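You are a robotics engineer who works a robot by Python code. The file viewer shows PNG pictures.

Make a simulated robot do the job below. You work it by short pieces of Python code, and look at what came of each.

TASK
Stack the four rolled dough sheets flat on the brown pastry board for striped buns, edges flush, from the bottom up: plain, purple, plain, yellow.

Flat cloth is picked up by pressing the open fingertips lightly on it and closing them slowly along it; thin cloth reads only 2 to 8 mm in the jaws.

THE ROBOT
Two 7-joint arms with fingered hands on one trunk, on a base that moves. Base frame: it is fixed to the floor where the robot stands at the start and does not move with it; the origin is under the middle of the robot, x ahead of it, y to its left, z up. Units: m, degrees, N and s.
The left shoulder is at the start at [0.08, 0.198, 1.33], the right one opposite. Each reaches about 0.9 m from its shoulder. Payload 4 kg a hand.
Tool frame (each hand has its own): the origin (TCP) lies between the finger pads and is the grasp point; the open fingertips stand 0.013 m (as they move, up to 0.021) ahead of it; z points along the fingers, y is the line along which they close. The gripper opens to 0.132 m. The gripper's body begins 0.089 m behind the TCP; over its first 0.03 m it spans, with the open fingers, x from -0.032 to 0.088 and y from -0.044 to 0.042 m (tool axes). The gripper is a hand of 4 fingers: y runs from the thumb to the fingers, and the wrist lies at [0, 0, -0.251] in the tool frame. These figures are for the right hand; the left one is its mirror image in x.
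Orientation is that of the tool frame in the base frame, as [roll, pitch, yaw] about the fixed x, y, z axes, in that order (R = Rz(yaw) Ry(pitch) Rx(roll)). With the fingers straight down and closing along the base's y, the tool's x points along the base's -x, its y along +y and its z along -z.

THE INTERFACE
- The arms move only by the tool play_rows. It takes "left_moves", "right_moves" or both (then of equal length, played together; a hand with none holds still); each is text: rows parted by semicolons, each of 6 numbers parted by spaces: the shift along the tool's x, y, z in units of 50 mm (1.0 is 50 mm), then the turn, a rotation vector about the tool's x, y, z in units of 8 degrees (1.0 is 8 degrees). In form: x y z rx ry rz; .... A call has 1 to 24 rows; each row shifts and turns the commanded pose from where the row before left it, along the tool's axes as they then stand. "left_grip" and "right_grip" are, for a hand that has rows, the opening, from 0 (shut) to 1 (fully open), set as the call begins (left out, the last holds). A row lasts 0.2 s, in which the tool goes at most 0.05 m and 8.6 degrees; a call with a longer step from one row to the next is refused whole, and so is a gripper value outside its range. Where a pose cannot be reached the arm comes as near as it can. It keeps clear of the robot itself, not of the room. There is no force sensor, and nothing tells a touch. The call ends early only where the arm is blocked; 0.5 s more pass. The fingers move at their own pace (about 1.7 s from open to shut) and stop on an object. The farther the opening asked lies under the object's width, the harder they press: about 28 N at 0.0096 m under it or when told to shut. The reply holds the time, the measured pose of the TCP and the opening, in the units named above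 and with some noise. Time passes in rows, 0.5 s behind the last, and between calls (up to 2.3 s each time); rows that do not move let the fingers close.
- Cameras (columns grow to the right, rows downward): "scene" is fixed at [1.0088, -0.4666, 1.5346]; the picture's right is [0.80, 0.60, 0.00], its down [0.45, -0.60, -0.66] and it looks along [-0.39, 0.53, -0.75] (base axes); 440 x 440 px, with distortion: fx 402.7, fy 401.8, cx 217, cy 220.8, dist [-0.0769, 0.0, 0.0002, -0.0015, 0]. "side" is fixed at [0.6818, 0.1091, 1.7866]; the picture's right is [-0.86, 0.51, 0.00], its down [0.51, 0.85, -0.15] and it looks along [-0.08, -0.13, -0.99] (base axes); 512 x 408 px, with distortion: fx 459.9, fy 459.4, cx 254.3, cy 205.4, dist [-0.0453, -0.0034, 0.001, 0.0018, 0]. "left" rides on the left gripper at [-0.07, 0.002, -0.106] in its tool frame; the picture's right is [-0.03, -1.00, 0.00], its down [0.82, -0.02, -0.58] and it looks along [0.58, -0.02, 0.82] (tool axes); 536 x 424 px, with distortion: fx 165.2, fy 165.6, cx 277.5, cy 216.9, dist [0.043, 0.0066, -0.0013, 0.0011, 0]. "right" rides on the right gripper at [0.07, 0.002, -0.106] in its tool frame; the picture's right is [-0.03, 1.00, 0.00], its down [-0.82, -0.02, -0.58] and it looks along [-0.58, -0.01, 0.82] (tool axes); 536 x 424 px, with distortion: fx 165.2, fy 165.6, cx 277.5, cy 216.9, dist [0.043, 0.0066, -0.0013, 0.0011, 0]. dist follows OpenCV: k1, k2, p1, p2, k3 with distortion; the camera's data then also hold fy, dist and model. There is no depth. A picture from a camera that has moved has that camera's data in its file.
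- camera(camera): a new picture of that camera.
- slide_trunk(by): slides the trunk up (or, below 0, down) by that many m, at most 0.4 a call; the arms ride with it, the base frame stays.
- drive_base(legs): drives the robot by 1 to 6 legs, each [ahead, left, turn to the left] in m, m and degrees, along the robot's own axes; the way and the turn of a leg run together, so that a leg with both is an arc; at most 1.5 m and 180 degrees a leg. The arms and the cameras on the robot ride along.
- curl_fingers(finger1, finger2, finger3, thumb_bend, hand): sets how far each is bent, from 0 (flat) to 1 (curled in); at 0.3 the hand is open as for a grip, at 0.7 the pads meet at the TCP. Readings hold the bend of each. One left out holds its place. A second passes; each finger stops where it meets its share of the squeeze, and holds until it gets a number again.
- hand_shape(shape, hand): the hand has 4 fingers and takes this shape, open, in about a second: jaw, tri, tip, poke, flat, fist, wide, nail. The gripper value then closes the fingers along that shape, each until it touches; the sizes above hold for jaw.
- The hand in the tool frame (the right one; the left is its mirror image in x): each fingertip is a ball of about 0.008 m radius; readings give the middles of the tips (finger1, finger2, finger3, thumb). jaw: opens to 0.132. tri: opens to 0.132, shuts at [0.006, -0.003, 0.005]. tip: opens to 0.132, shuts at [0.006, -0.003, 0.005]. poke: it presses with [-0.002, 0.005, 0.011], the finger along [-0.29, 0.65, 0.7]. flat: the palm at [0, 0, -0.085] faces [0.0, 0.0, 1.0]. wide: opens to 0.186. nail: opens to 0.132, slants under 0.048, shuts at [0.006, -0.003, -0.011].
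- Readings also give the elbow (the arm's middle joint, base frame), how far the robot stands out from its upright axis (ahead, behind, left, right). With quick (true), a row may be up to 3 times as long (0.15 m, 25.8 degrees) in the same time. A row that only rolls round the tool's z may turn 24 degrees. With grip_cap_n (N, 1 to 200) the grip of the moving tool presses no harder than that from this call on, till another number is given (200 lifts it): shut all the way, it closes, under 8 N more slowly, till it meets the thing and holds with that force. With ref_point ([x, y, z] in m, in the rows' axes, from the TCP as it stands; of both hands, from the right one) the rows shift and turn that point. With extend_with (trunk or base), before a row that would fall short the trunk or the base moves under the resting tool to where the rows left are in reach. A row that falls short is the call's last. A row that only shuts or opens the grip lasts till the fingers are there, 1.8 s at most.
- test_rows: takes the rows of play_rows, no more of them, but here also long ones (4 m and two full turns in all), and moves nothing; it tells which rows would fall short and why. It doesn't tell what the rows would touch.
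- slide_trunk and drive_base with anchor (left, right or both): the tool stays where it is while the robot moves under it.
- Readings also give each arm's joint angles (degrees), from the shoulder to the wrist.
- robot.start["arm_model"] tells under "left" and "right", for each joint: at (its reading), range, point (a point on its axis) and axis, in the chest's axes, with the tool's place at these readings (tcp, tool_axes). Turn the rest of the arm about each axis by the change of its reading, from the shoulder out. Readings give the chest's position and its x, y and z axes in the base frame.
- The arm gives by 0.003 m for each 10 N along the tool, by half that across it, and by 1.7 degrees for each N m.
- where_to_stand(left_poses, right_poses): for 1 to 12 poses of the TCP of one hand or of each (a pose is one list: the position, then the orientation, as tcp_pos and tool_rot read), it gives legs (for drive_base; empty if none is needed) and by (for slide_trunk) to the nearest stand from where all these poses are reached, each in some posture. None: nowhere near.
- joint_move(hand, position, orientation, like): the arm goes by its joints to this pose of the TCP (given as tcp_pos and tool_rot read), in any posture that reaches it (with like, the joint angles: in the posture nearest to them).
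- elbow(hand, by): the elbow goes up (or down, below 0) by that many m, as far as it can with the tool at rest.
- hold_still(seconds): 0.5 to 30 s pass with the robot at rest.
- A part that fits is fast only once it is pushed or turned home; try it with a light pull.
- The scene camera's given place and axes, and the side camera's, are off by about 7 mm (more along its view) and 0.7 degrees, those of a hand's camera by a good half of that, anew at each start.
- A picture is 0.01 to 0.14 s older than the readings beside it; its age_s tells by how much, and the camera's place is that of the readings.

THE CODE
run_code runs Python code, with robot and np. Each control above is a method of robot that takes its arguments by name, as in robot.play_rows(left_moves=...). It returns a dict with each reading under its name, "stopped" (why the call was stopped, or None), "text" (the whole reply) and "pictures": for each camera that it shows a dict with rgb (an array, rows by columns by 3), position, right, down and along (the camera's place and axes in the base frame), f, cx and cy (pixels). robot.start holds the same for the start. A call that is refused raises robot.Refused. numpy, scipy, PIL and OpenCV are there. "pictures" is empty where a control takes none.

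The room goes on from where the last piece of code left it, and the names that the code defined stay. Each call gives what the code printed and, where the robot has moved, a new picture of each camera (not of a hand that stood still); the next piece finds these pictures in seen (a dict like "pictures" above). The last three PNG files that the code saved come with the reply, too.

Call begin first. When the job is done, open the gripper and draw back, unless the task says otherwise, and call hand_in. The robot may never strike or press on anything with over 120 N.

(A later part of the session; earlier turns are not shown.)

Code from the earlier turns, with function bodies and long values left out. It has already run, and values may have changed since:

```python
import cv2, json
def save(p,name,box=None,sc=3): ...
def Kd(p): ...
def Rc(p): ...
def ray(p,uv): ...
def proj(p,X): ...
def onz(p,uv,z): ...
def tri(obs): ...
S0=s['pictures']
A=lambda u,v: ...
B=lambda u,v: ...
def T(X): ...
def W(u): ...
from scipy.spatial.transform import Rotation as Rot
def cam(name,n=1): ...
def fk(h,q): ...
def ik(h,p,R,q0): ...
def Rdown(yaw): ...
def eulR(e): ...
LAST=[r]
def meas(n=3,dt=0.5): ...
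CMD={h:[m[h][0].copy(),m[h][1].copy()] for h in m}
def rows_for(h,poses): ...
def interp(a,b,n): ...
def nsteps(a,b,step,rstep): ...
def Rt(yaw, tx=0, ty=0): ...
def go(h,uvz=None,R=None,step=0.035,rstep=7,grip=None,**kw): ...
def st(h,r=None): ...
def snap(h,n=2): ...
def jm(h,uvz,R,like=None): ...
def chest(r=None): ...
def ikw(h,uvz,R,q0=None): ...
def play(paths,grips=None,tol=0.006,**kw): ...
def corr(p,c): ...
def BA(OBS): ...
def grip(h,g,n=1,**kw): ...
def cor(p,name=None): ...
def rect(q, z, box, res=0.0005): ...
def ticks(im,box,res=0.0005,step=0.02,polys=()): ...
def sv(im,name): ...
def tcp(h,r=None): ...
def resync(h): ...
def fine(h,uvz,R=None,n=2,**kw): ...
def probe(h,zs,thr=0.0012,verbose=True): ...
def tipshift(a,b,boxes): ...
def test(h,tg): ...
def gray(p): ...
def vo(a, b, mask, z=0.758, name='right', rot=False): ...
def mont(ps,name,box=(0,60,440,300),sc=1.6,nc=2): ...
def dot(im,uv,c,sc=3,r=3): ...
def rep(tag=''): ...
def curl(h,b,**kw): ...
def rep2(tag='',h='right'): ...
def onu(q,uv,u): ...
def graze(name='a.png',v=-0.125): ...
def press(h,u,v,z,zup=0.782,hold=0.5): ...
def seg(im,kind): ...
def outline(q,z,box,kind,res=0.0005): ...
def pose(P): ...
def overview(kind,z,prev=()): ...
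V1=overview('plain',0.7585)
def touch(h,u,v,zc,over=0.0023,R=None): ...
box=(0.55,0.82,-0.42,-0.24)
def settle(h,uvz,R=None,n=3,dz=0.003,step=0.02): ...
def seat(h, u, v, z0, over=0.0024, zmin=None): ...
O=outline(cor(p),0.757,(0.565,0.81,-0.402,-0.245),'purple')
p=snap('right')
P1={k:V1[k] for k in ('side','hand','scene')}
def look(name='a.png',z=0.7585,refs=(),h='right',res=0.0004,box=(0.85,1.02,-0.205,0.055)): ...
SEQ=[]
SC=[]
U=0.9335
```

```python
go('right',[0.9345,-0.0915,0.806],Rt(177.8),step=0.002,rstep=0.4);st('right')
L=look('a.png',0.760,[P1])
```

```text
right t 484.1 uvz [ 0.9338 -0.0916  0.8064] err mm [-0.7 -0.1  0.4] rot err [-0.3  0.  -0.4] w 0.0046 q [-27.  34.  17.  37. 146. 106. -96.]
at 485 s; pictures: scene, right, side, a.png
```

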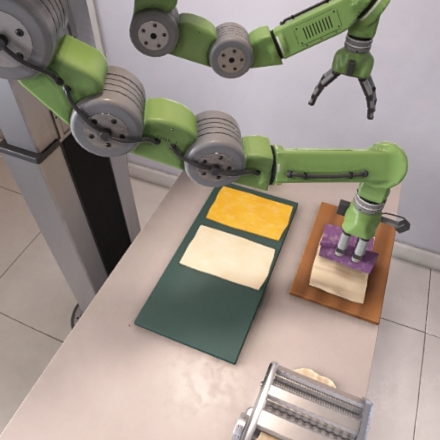

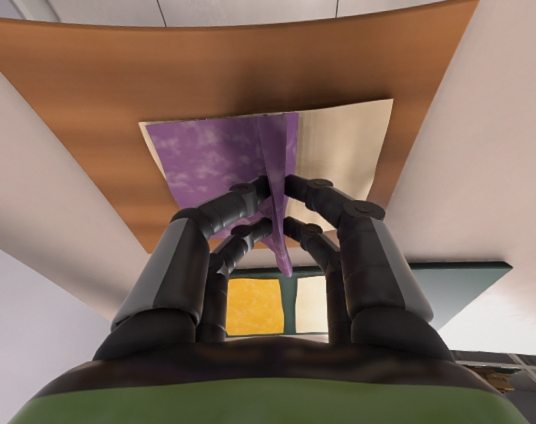

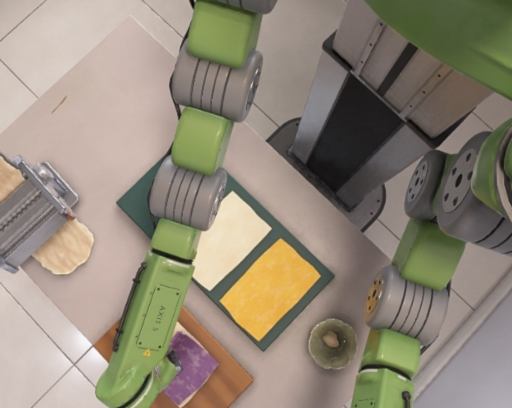

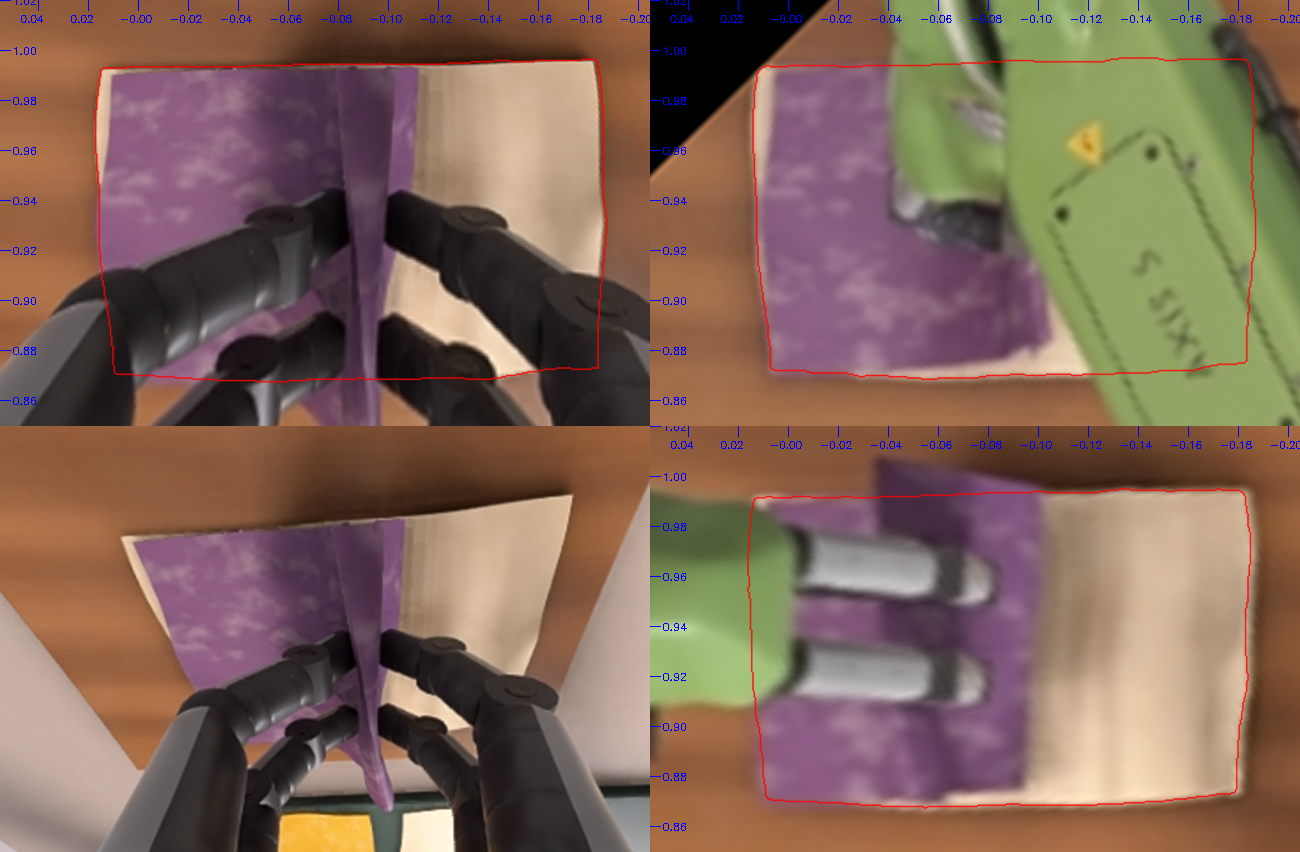

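```python
SEQ=[];SC=[]
for v,z in [(-0.0955,0.799),(-0.096,0.793),(-0.096,0.787),(-0.097,0.782)]:
    go('right',[0.9345,v,z],step=0.003);rep2();SC.append(cam('scene'))
mont(SEQ,'a.png',(80,80,440,300),1.9,2);mont(SC,'b.png',(300,215,400,315),3.4,4)
```

```text
486.0 w 0.0046 [ 0.9351 -0.0947  0.8002] [0.0044 0.0048 0.0046 0.0044] [ 0.0107  0.0102 -0.0101 -0.0081] [0.68, 0.69, 0.69, 0.69]
 486.9 w 0.0046 [ 0.9342 -0.0951  0.7939] [0.0044 0.0048 0.0046 0.0044] [ 0.0107  0.0102 -0.0101 -0.0081] [0.68, 0.69, 0.69, 0.69]
 487.8 w 0.0046 [ 0.9344 -0.095   0.7885] [0.0044 0.0048 0.0046 0.0044] [ 0.0107  0.0102 -0.0101 -0.0081] [0.68, 0.69, 0.69, 0.69]
 488.5 w 0.0046 [ 0.934  -0.0973  0.7819] [0.0044 0.0048 0.0046 0.0044] [ 0.0107  0.0102 -0.0101 -0.0081] [0.68, 0.69, 0.69, 0.69]
at 489 s; pictures: scene, right, side, a.png, b.png
```

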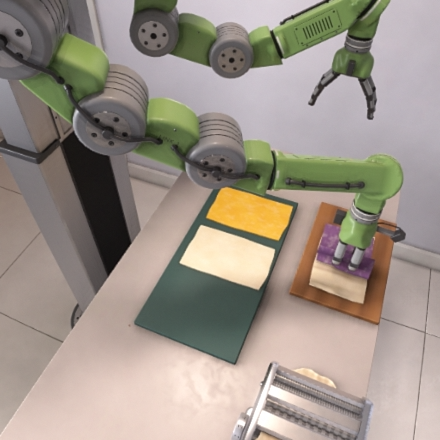

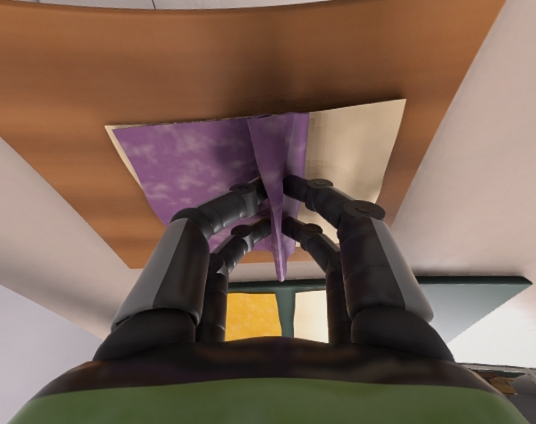

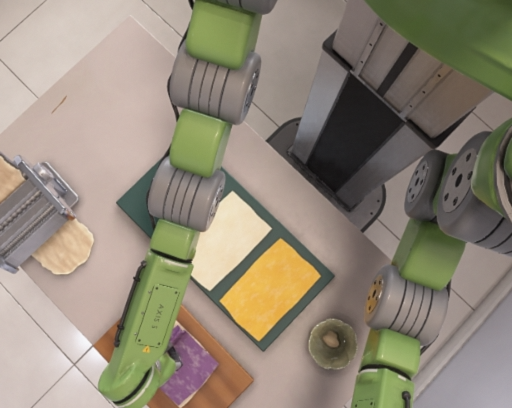

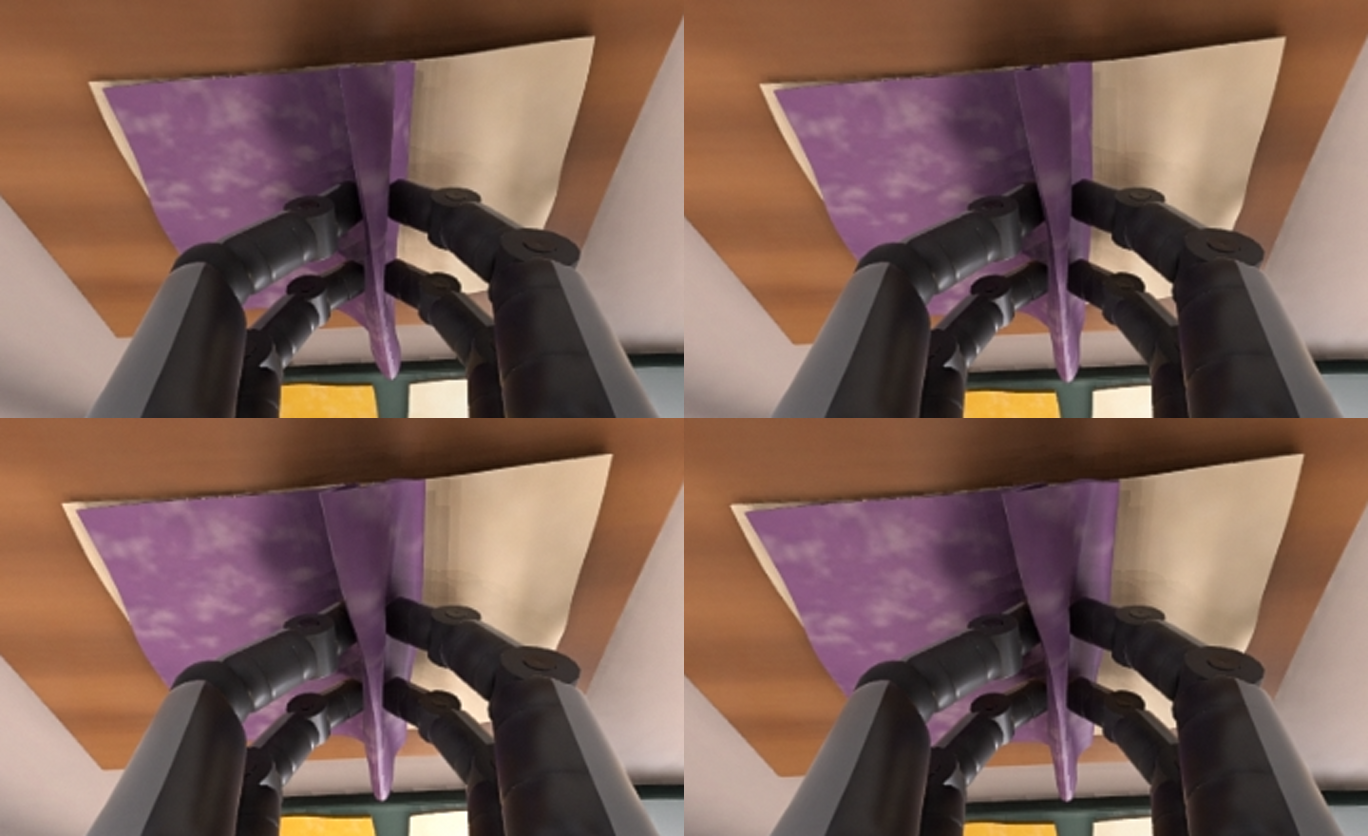

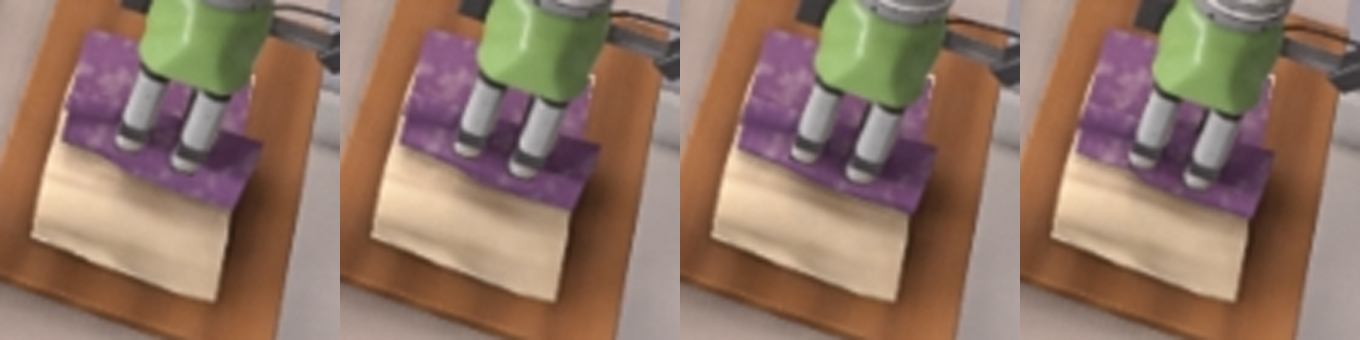

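```python
p=snap('right',4);im=np.asarray(p['rgb'],np.float32);p2=dict(p);p2['rgb']=255*(im/255)**0.6
save(p2,'a.png',(220,90,350,290),6)
sc=cam('scene',5);p2=dict(sc);p2['rgb']=255*(sc['rgb']/255)**0.7;save(p2,'b.png',(305,235,385,300),12)
sd=cam('side',5);p2=dict(sd);p2['rgb']=255*(sd['rgb']/255)**0.7;save(p2,'c.png',(155,305,225,375),12)
```

```text
at 490 s; pictures: scene, side, a.png, b.png, c.png
```

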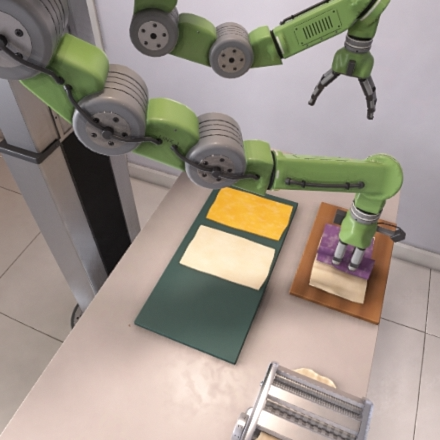

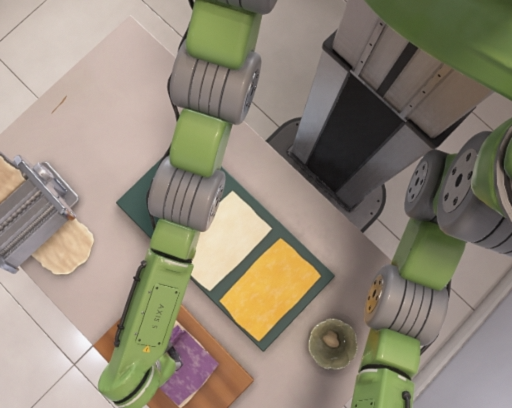

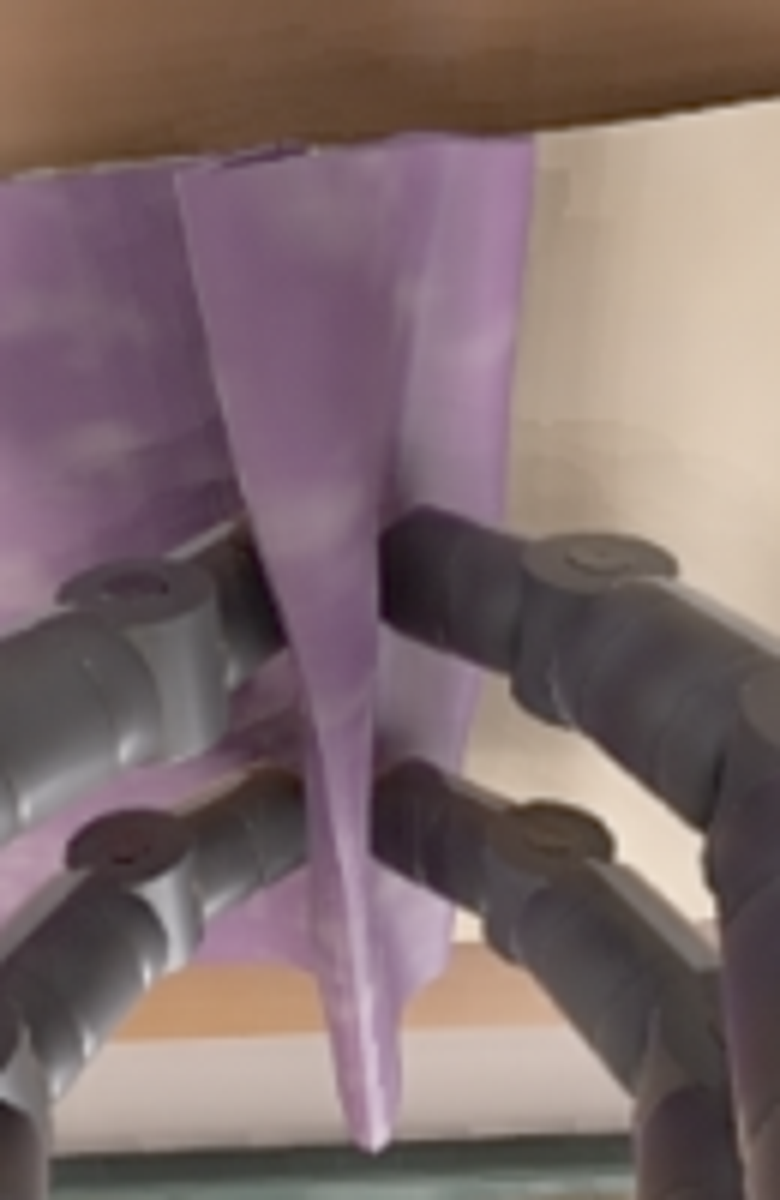

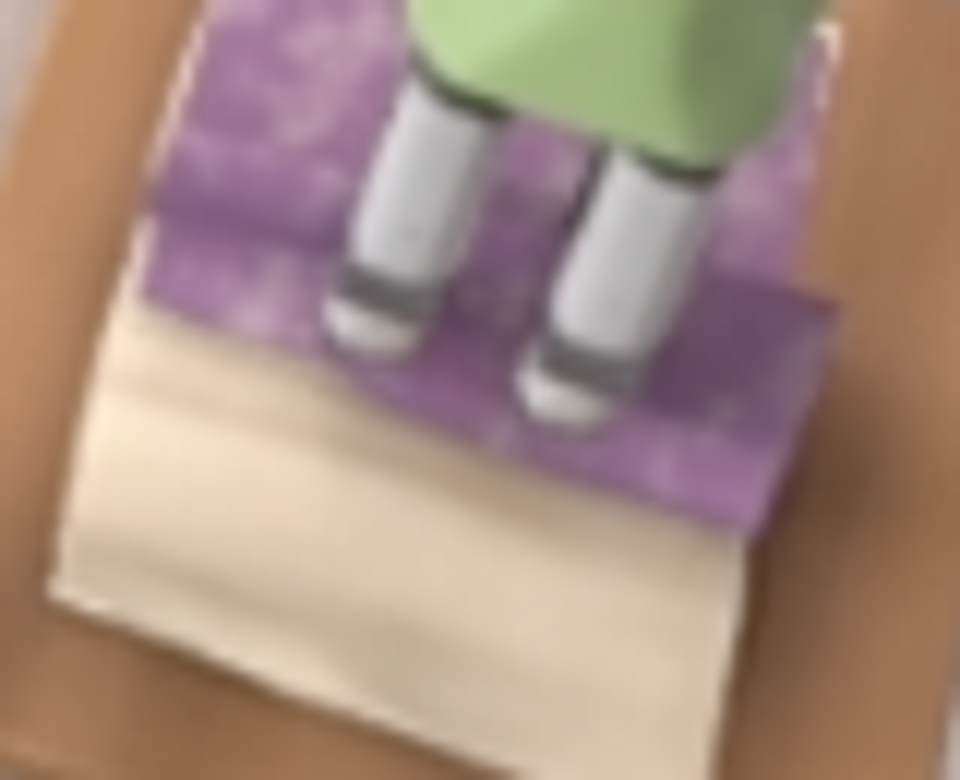

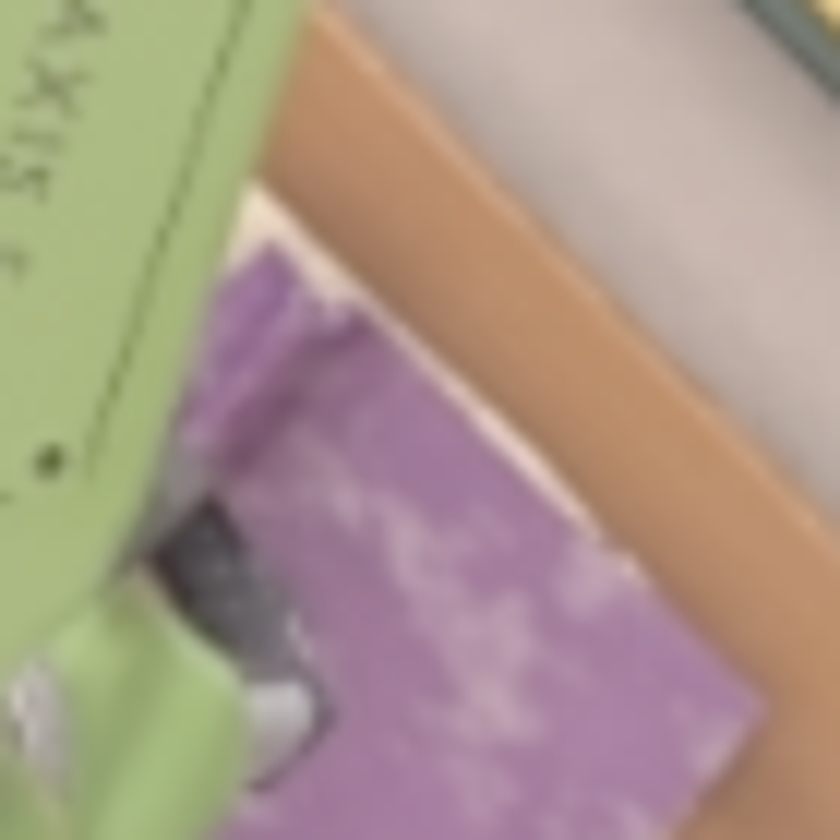

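```python
SEQ=[];SC=[]
def gam(p,g=0.65):
    q=dict(p);q['rgb']=255*(np.asarray(p['rgb'],np.float32)/255)**g;return q
for v,z in [(-0.095,0.790),(-0.088,0.788),(-0.082,0.783),(-0.079,0.777)]:
    go('right',[0.9345,v,z],step=0.003);rep2();SC.append(cam('scene'))
mont([gam(p) for p in SEQ],'a.png',(80,80,440,300),1.9,2);mont([gam(p) for p in SC],'b.png',(300,215,400,315),3.4,4)
```

```text
490.5 w 0.0046 [ 0.9332 -0.0944  0.7903] [0.0044 0.0048 0.0046 0.0044] [ 0.0107  0.0102 -0.0101 -0.0081] [0.68, 0.69, 0.69, 0.69]
 491.9 w 0.0046 [ 0.9342 -0.088   0.7889] [0.0044 0.0048 0.0046 0.0044] [ 0.0107  0.0102 -0.0101 -0.0081] [0.68, 0.69, 0.69, 0.69]
 492.7 w 0.0048 [ 0.9342 -0.0817  0.7826] [0.0044 0.0048 0.0046 0.0044] [ 0.0107  0.0102 -0.0101 -0.0081] [0.68, 0.69, 0.69, 0.69]
 493.7 w 0.0046 [ 0.9341 -0.0784  0.7786] [0.0044 0.0048 0.0046 0.0044] [ 0.0107  0.0102 -0.0101 -0.0081] [0.68, 0.69, 0.69, 0.69]
at 494 s; pictures: scene, right, side, a.png, b.png
```

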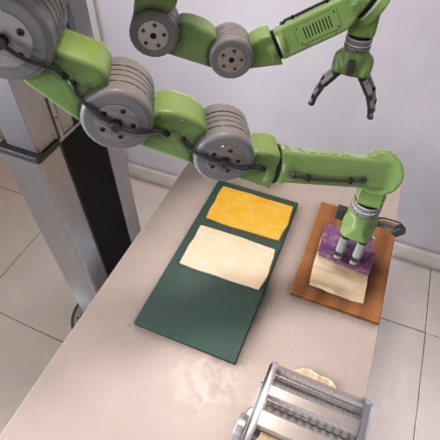

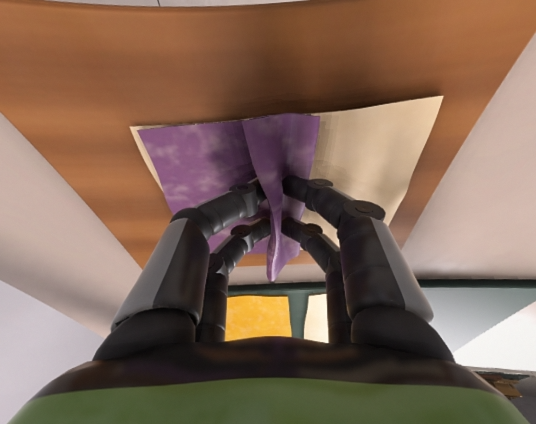

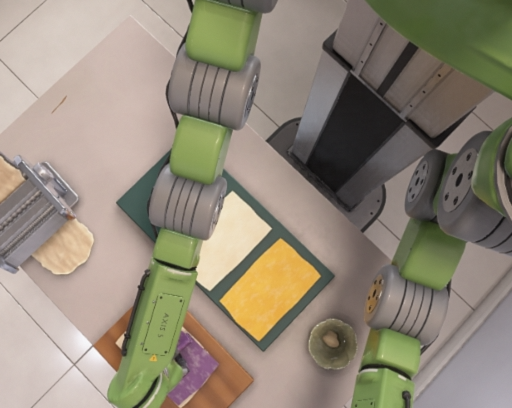

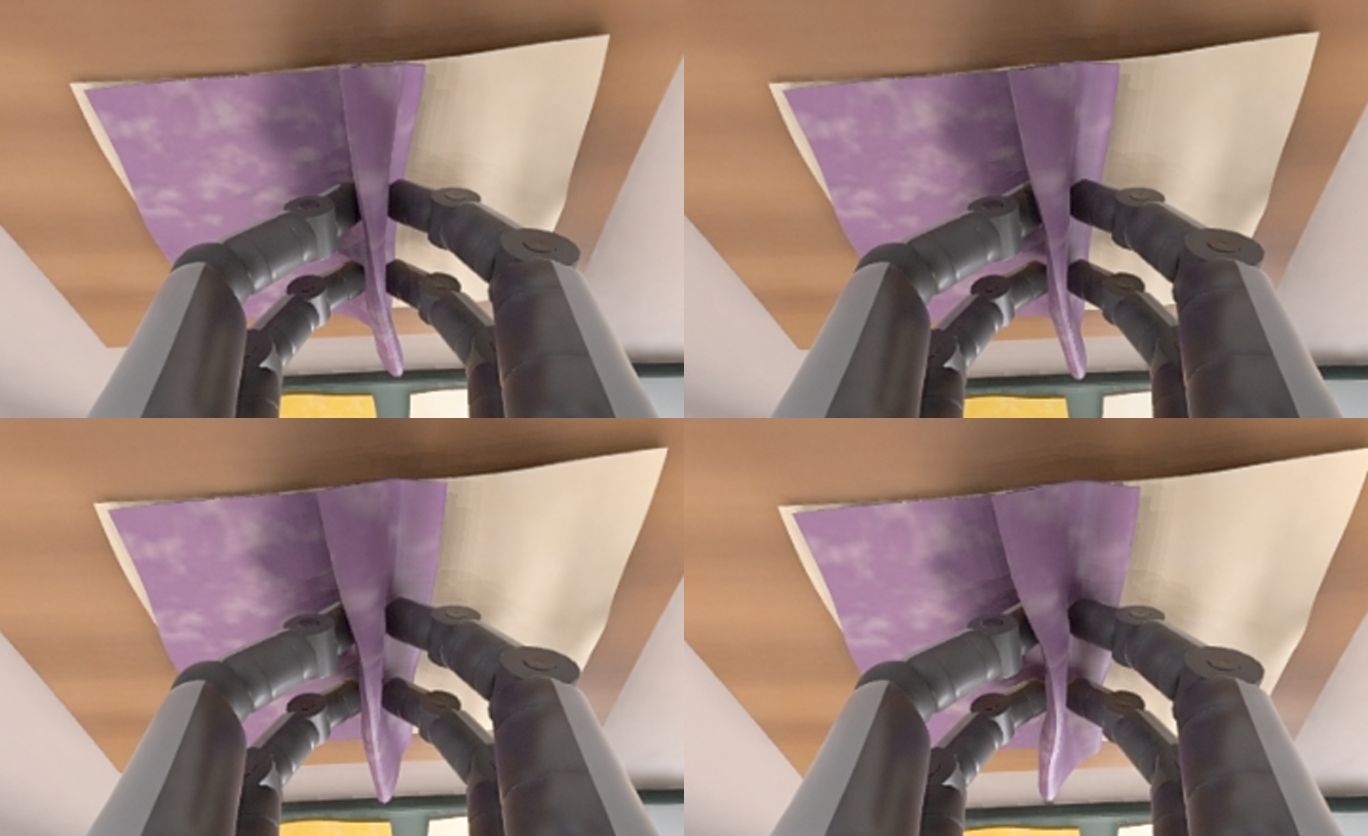

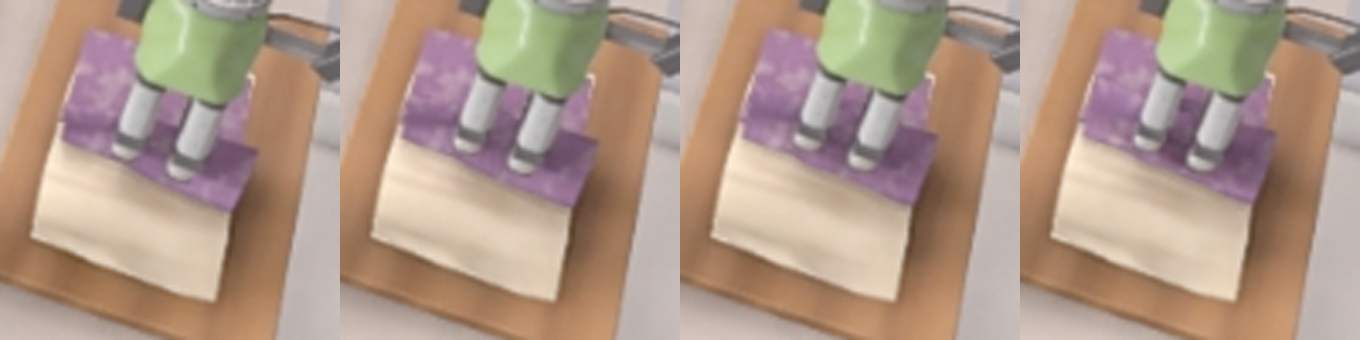

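```python
SEQ=[];SC=[]
for v,z in [(-0.085,0.776),(-0.091,0.7745),(-0.097,0.7735),(-0.102,0.7735)]:
    go('right',[0.9345,v,z],step=0.002);rep2();SC.append(cam('scene'))
mont([gam(p) for p in SEQ],'a.png',(80,80,440,300),1.9,2);mont([gam(p) for p in SC],'b.png',(300,215,400,315),3.4,4)
```

```text
495.1 w 0.0046 [ 0.9349 -0.0835  0.778 ] [0.0044 0.0048 0.0046 0.0044] [ 0.0107  0.0102 -0.0101 -0.0081] [0.68, 0.69, 0.69, 0.69]
 496.2 w 0.0047 [ 0.935  -0.0885  0.7771] [0.0044 0.0048 0.0046 0.0044] [ 0.0107  0.0102 -0.0101 -0.0081] [0.68, 0.69, 0.69, 0.69]
 497.3 w 0.0046 [ 0.9349 -0.0954  0.7769] [0.0044 0.0048 0.0046 0.0044] [ 0.0107  0.0102 -0.0101 -0.0081] [0.68, 0.69, 0.69, 0.69]
 498.3 w 0.0046 [ 0.936  -0.0992  0.7763] [0.0044 0.0051 0.0046 0.0044] [ 0.0107  0.0096 -0.0101 -0.0081] [0.68, 0.69, 0.69, 0.69]
at 498 s; pictures: scene, right, side, a.png, b.png
```

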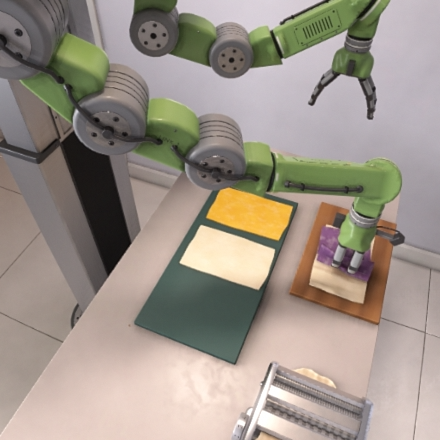

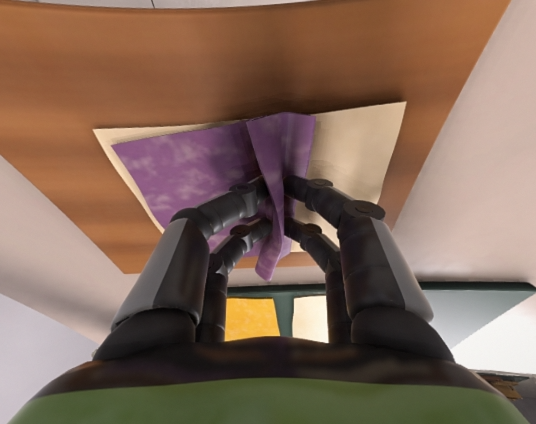

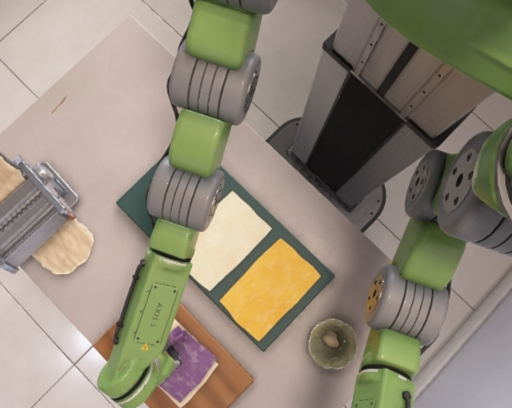

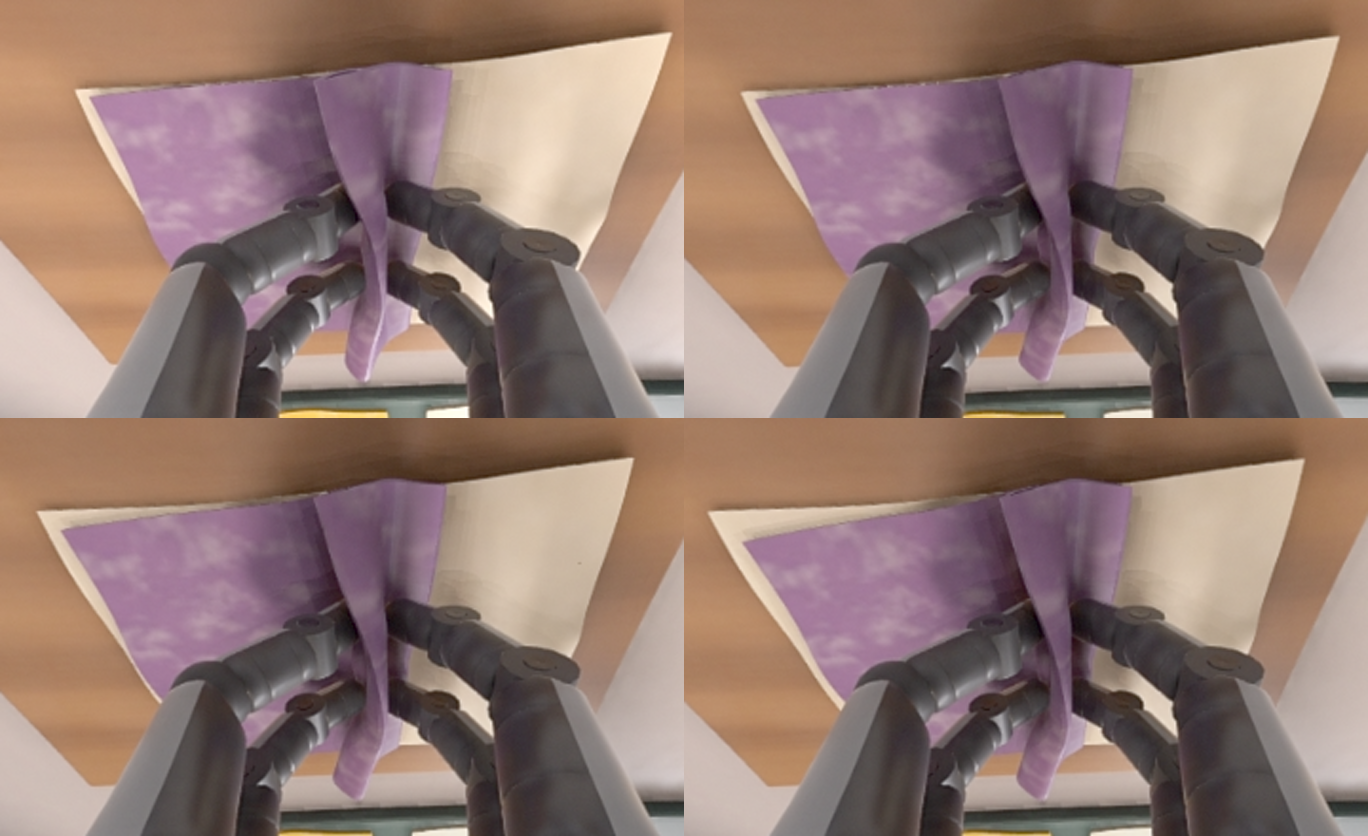

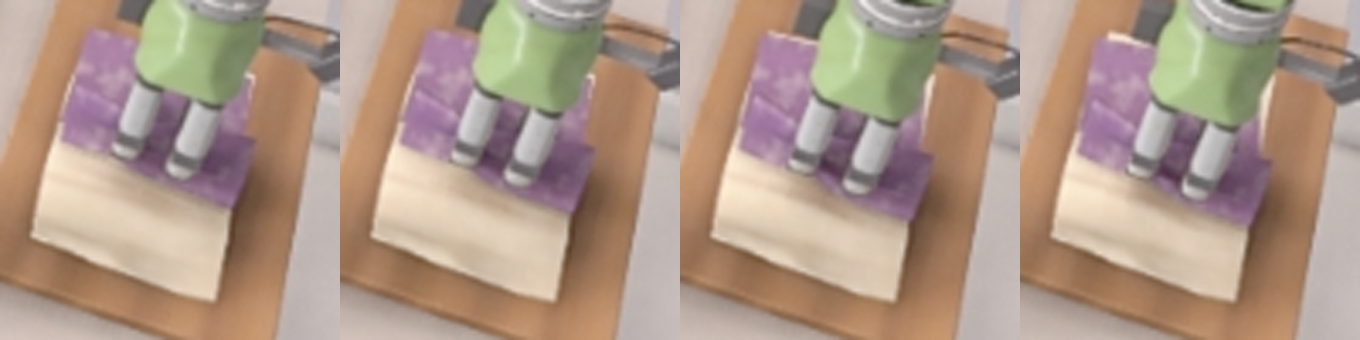

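```python
SEQ=[];SC=[]
for v,z in [(-0.100,0.785),(-0.095,0.805),(-0.075,0.83),(-0.045,0.86),(-0.02,0.885),(-0.005,0.915)]:
    go('right',[0.9345,v,z],step=0.005);rep2();SC.append(cam('scene'))
mont([gam(p) for p in SEQ],'b.png',(80,70,440,300),1.3,3)
L=look('a.png',0.7585,[P1])
```

```text
499.3 w 0.0046 [ 0.9351 -0.0995  0.7861] [0.0044 0.0051 0.0046 0.0044] [ 0.0107  0.0097 -0.0101 -0.0081] [0.68, 0.69, 0.69, 0.69]
 500.7 w 0.0046 [ 0.9352 -0.096   0.8059] [0.0044 0.0051 0.0046 0.0044] [ 0.0107  0.0097 -0.0101 -0.0081] [0.68, 0.69, 0.69, 0.69]
 502.6 w 0.0047 [ 0.9347 -0.0749  0.8307] [0.0044 0.0051 0.0046 0.0044] [ 0.0107  0.0097 -0.0101 -0.0081] [0.68, 0.69, 0.69, 0.69]
 505.0 w 0.0047 [ 0.9348 -0.0435  0.8612] [0.0044 0.0051 0.0046 0.0044] [ 0.0107  0.0097 -0.0101 -0.0081] [0.68, 0.69, 0.69, 0.69]
 507.4 w 0.0047 [ 0.934  -0.0186  0.885 ] [0.0044 0.0051 0.0046 0.0044] [ 0.0107  0.0097 -0.0101 -0.0081] [0.68, 0.69, 0.69, 0.69]
 510.5 w 0.0047 [ 0.9351 -0.0047  0.9153] [0.0044 0.0051 0.0046 0.0044] [ 0.0107  0.0097 -0.0101 -0.0081] [0.68, 0.69, 0.69, 0.69]
at 513 s; pictures: scene, right, side, b.png, a.png
```

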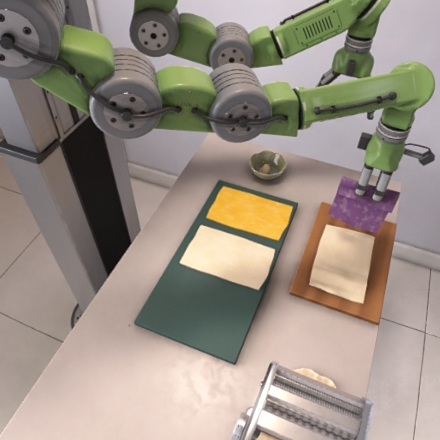

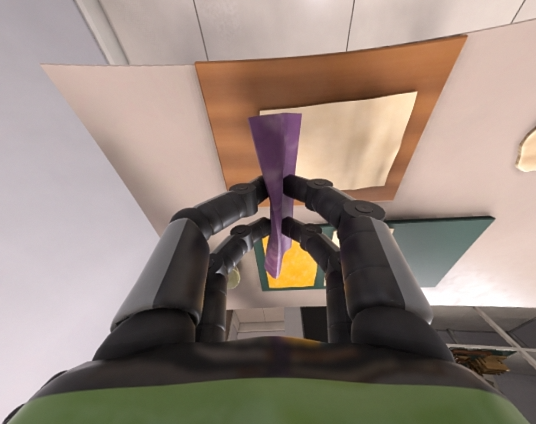

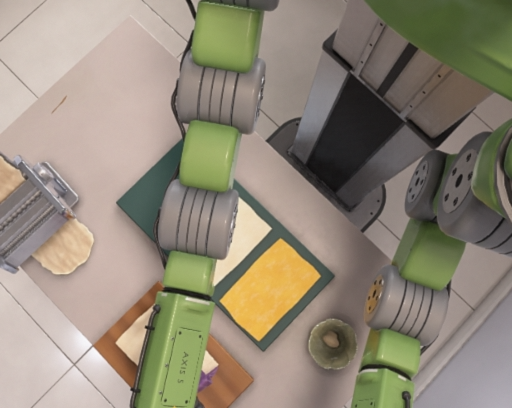

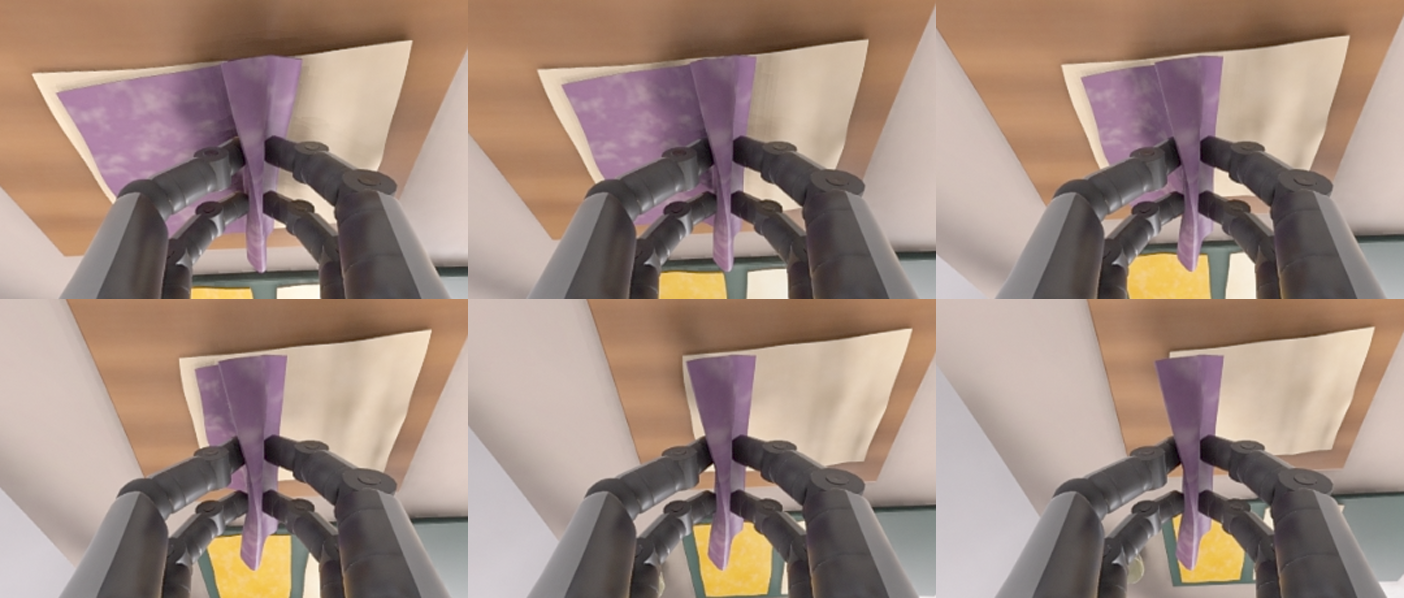

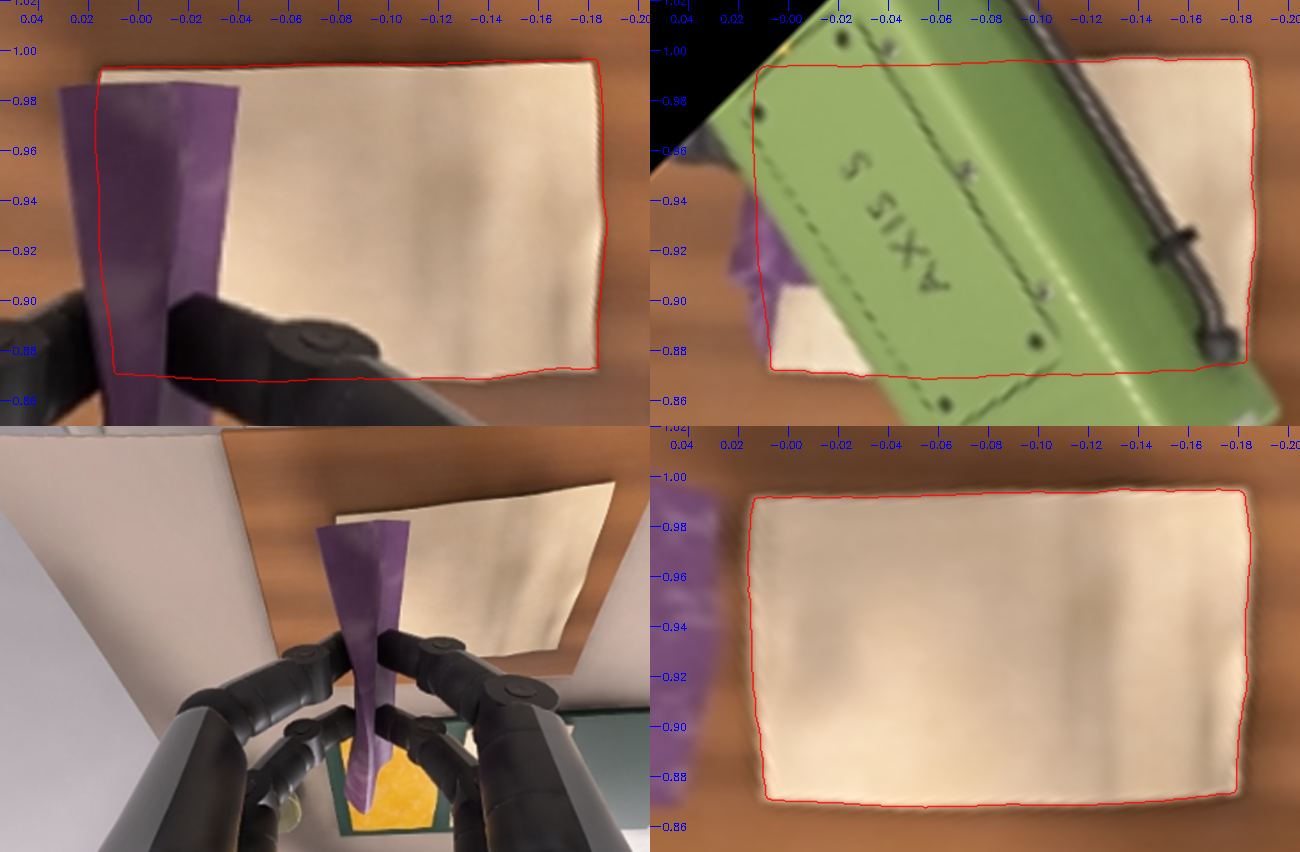

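```python
print('column foot',tri([(cor(S0['scene'],'scene'),(46,258)),(cor(S0['side'],'side'),(399,103))]))
print(T(chest()[0]))
tg=[([0.934,-0.0,0.87],Rt(178,-15)),([0.934,-0.057,0.83],Rt(178,-30)),([0.934,-0.09,0.80],Rt(178,-30)),([0.934,-0.095,0.776],Rt(178,-30)),([0.934,-0.10,0.771],Rt(178,0))]
print(T(Rt(178,-30)[:,2]))
test('right',tg)
c0,Rch=chest()
for du,zc in [(0,1.317),(0.06,1.317),(0.07,1.29)]:
    c=c0+W([du,0,0]);c[2]=zc;print(du,zc)
    for p,R in tg+[([0.635,-0.175,0.77],Rt(90)),([0.635,-0.025,0.77],Rt(90)),([0.72,-0.175,0.92],Rt(90))]:
        q,e=ik('right',Rch.T@(W(p)-c),Rch.T@R,np.array([-30,30,20,35,140,110,-90.]));print('  ',p,np.round(q),round(e,1))
```

```text
column foot (array([-0.065 , -0.1384,  0.2532]), [np.float64(0.0014627683865155773), np.float64(0.001462768386515604)])
[ 0.3665 -0.1342  1.3266]
[-0.0174 -0.4997 -0.866 ]
right hand would fall short: row 1, 2, 3, 4, 5 (row 1: the arm is stretched; short by 0.017 m and 6.0 degrees; another posture of the arm reaches the last pose; with extend_with the robot looks for a place from which the rows are in reach)
right fingertips at the last pose, as now bent (base frame): [[0.95, 0.13, 0.766], [0.915, 0.123, 0.766], [0.91, 0.143, 0.766], [0.946, 0.149, 0.766]]
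0 1.317
   [0.934, -0.0, 0.87] [-39.  72. -12.  19. 135. 105. -81.] 13.7
   [0.934, -0.057, 0.83] [-39.  67. -12.  19. 123. 109. -82.] 33.9
   [0.934, -0.09, 0.8] [-37.  64. -12.  19. 124. 105. -81.] 29.3
   [0.934, -0.095, 0.776] [-37.  62. -12.  19. 126. 101. -79.] 35.7
   [0.934, -0.1, 0.771] [-26.  34.  15.  34. 149. 100. -93.] 0.0
   [0.635, -0.175, 0.77] [-40. -28.  23. 106. 136. 126.  -5.] 0.0
   [0.635, -0.025, 0.77] [-58.  -8.  23.  86. 135. 126.  14.] 0.0
   [0.72, -0.175, 0.92] [-30. -35.  70.  83. 108. 162. -43.] 0.0
0.06 1.317
   [0.934, -0.0, 0.87] [-43.  44.  21.  24. 127. 123. -89.] 0.0
   [0.934, -0.057, 0.83] [-43.  66. -12.  19. 121. 115. -81.] 2.0
   [0.934, -0.09, 0.8] [-41.  52.   2.  19. 120. 115. -83.] 0.0
   [0.934, -0.095, 0.776] [-40.  60. -12.  19. 124. 106. -77.] 3.8
   [0.934, -0.1, 0.771] [-29.  15.  27.  48. 144. 110. -95.] 0.0
   [0.635, -0.175, 0.77] [-51. -34.  20. 114. 137. 123.   7.] 0.0
   [0.635, -0.025, 0.77] [-67. -12.  23.  92. 135. 127.  22.] 0.0
   [0.72, -0.175, 0.92] [-36. -46.  70.  94. 108. 162. -36.] 0.0
0.07 1.29
   [0.934, -0.0, 0.87] [-44.  38.  32.  23. 122. 130. -93.] 0.0
   [0.934, -0.057, 0.83] [-44.  47.  18.  15. 114. 127. -90.] 0.0
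   [0.934, -0.09, 0.8] [-41.  38.  23.  19. 114. 125. -91.] 0.0
   [0.934, -0.095, 0.776] [-41.  41.  15.  20. 117. 120. -87.] 0.0
   [0.934, -0.1, 0.771] [-29.  11.  33.  52. 140. 118. -99.] 0.0
   [0.635, -0.175, 0.77] [-53. -36.  21. 119. 132. 131.   5.] 0.0
   [0.635, -0.025, 0.77] [-69. -13.  24.  96. 129. 136.  18.] 0.0
   [0.72, -0.175, 0.92] [-38. -55.  83.  90. 108. 162. -35.] 0.0
at 513 s; pictures: scene, side
```

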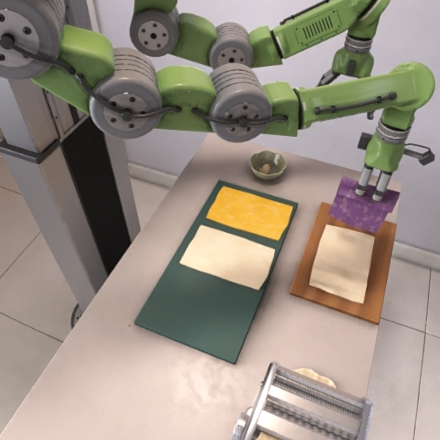

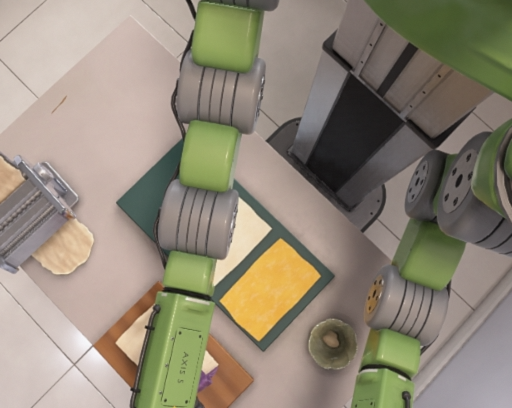

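```python
r=robot.drive_base(legs=[[0.068,0,0]],anchor='right');print(r['stopped'],r['robot x, y, heading'],r['text'][:150])
r=robot.slide_trunk(by=-0.03,anchor='right');print(r['stopped'])
m,rs=meas(3)
for h in m: CMD[h]=[m[h][0].copy(),m[h][1].copy()]
print(T(chest()[0]));st('right');st('left');print(Rot.from_matrix(Rt(178).T@CMD['right'][1]).as_rotvec(degrees=True))
test('right',[([0.934,0.03,0.90],Rt(178))]+tg)
L=look('a.png',0.7585,[P1])
```

```text
None [0.4483, -0.0254, 14.3] t: 515.1
left_tcp_pos: [0.8022, 0.4492, 0.9592]
left_tool_rot: [-179.9, 0.1, -75.6]
left_grip_width: 0.1318
left_shape: jaw
left_bend: [0.3, 0.3, 0.3,
None
[ 0.4333 -0.135   1.2988]
right t 518.9 uvz [ 0.9334 -0.0044  0.915 ] err mm [-0.  0.  0.] rot err [-0. -0. -0.] w 0.0047 q [ -38.   24.   41.   43.  127.  138. -103.]
left t 518.9 uvz [0.8893 0.235  0.9284] err mm [ 0. -0.  0.] rot err [-0.  0.  0.] w 0.1318 q [ 25. -12.  68.  61. 108. 162. -97.]
[-0.3    -0.0003  0.1   ]
every row is in reach
right fingertips at the last pose, as now bent (base frame): [[0.952, 0.13, 0.766], [0.917, 0.124, 0.766], [0.912, 0.143, 0.766], [0.948, 0.149, 0.766]]
at 520 s; pictures: scene, left, side, a.png
```

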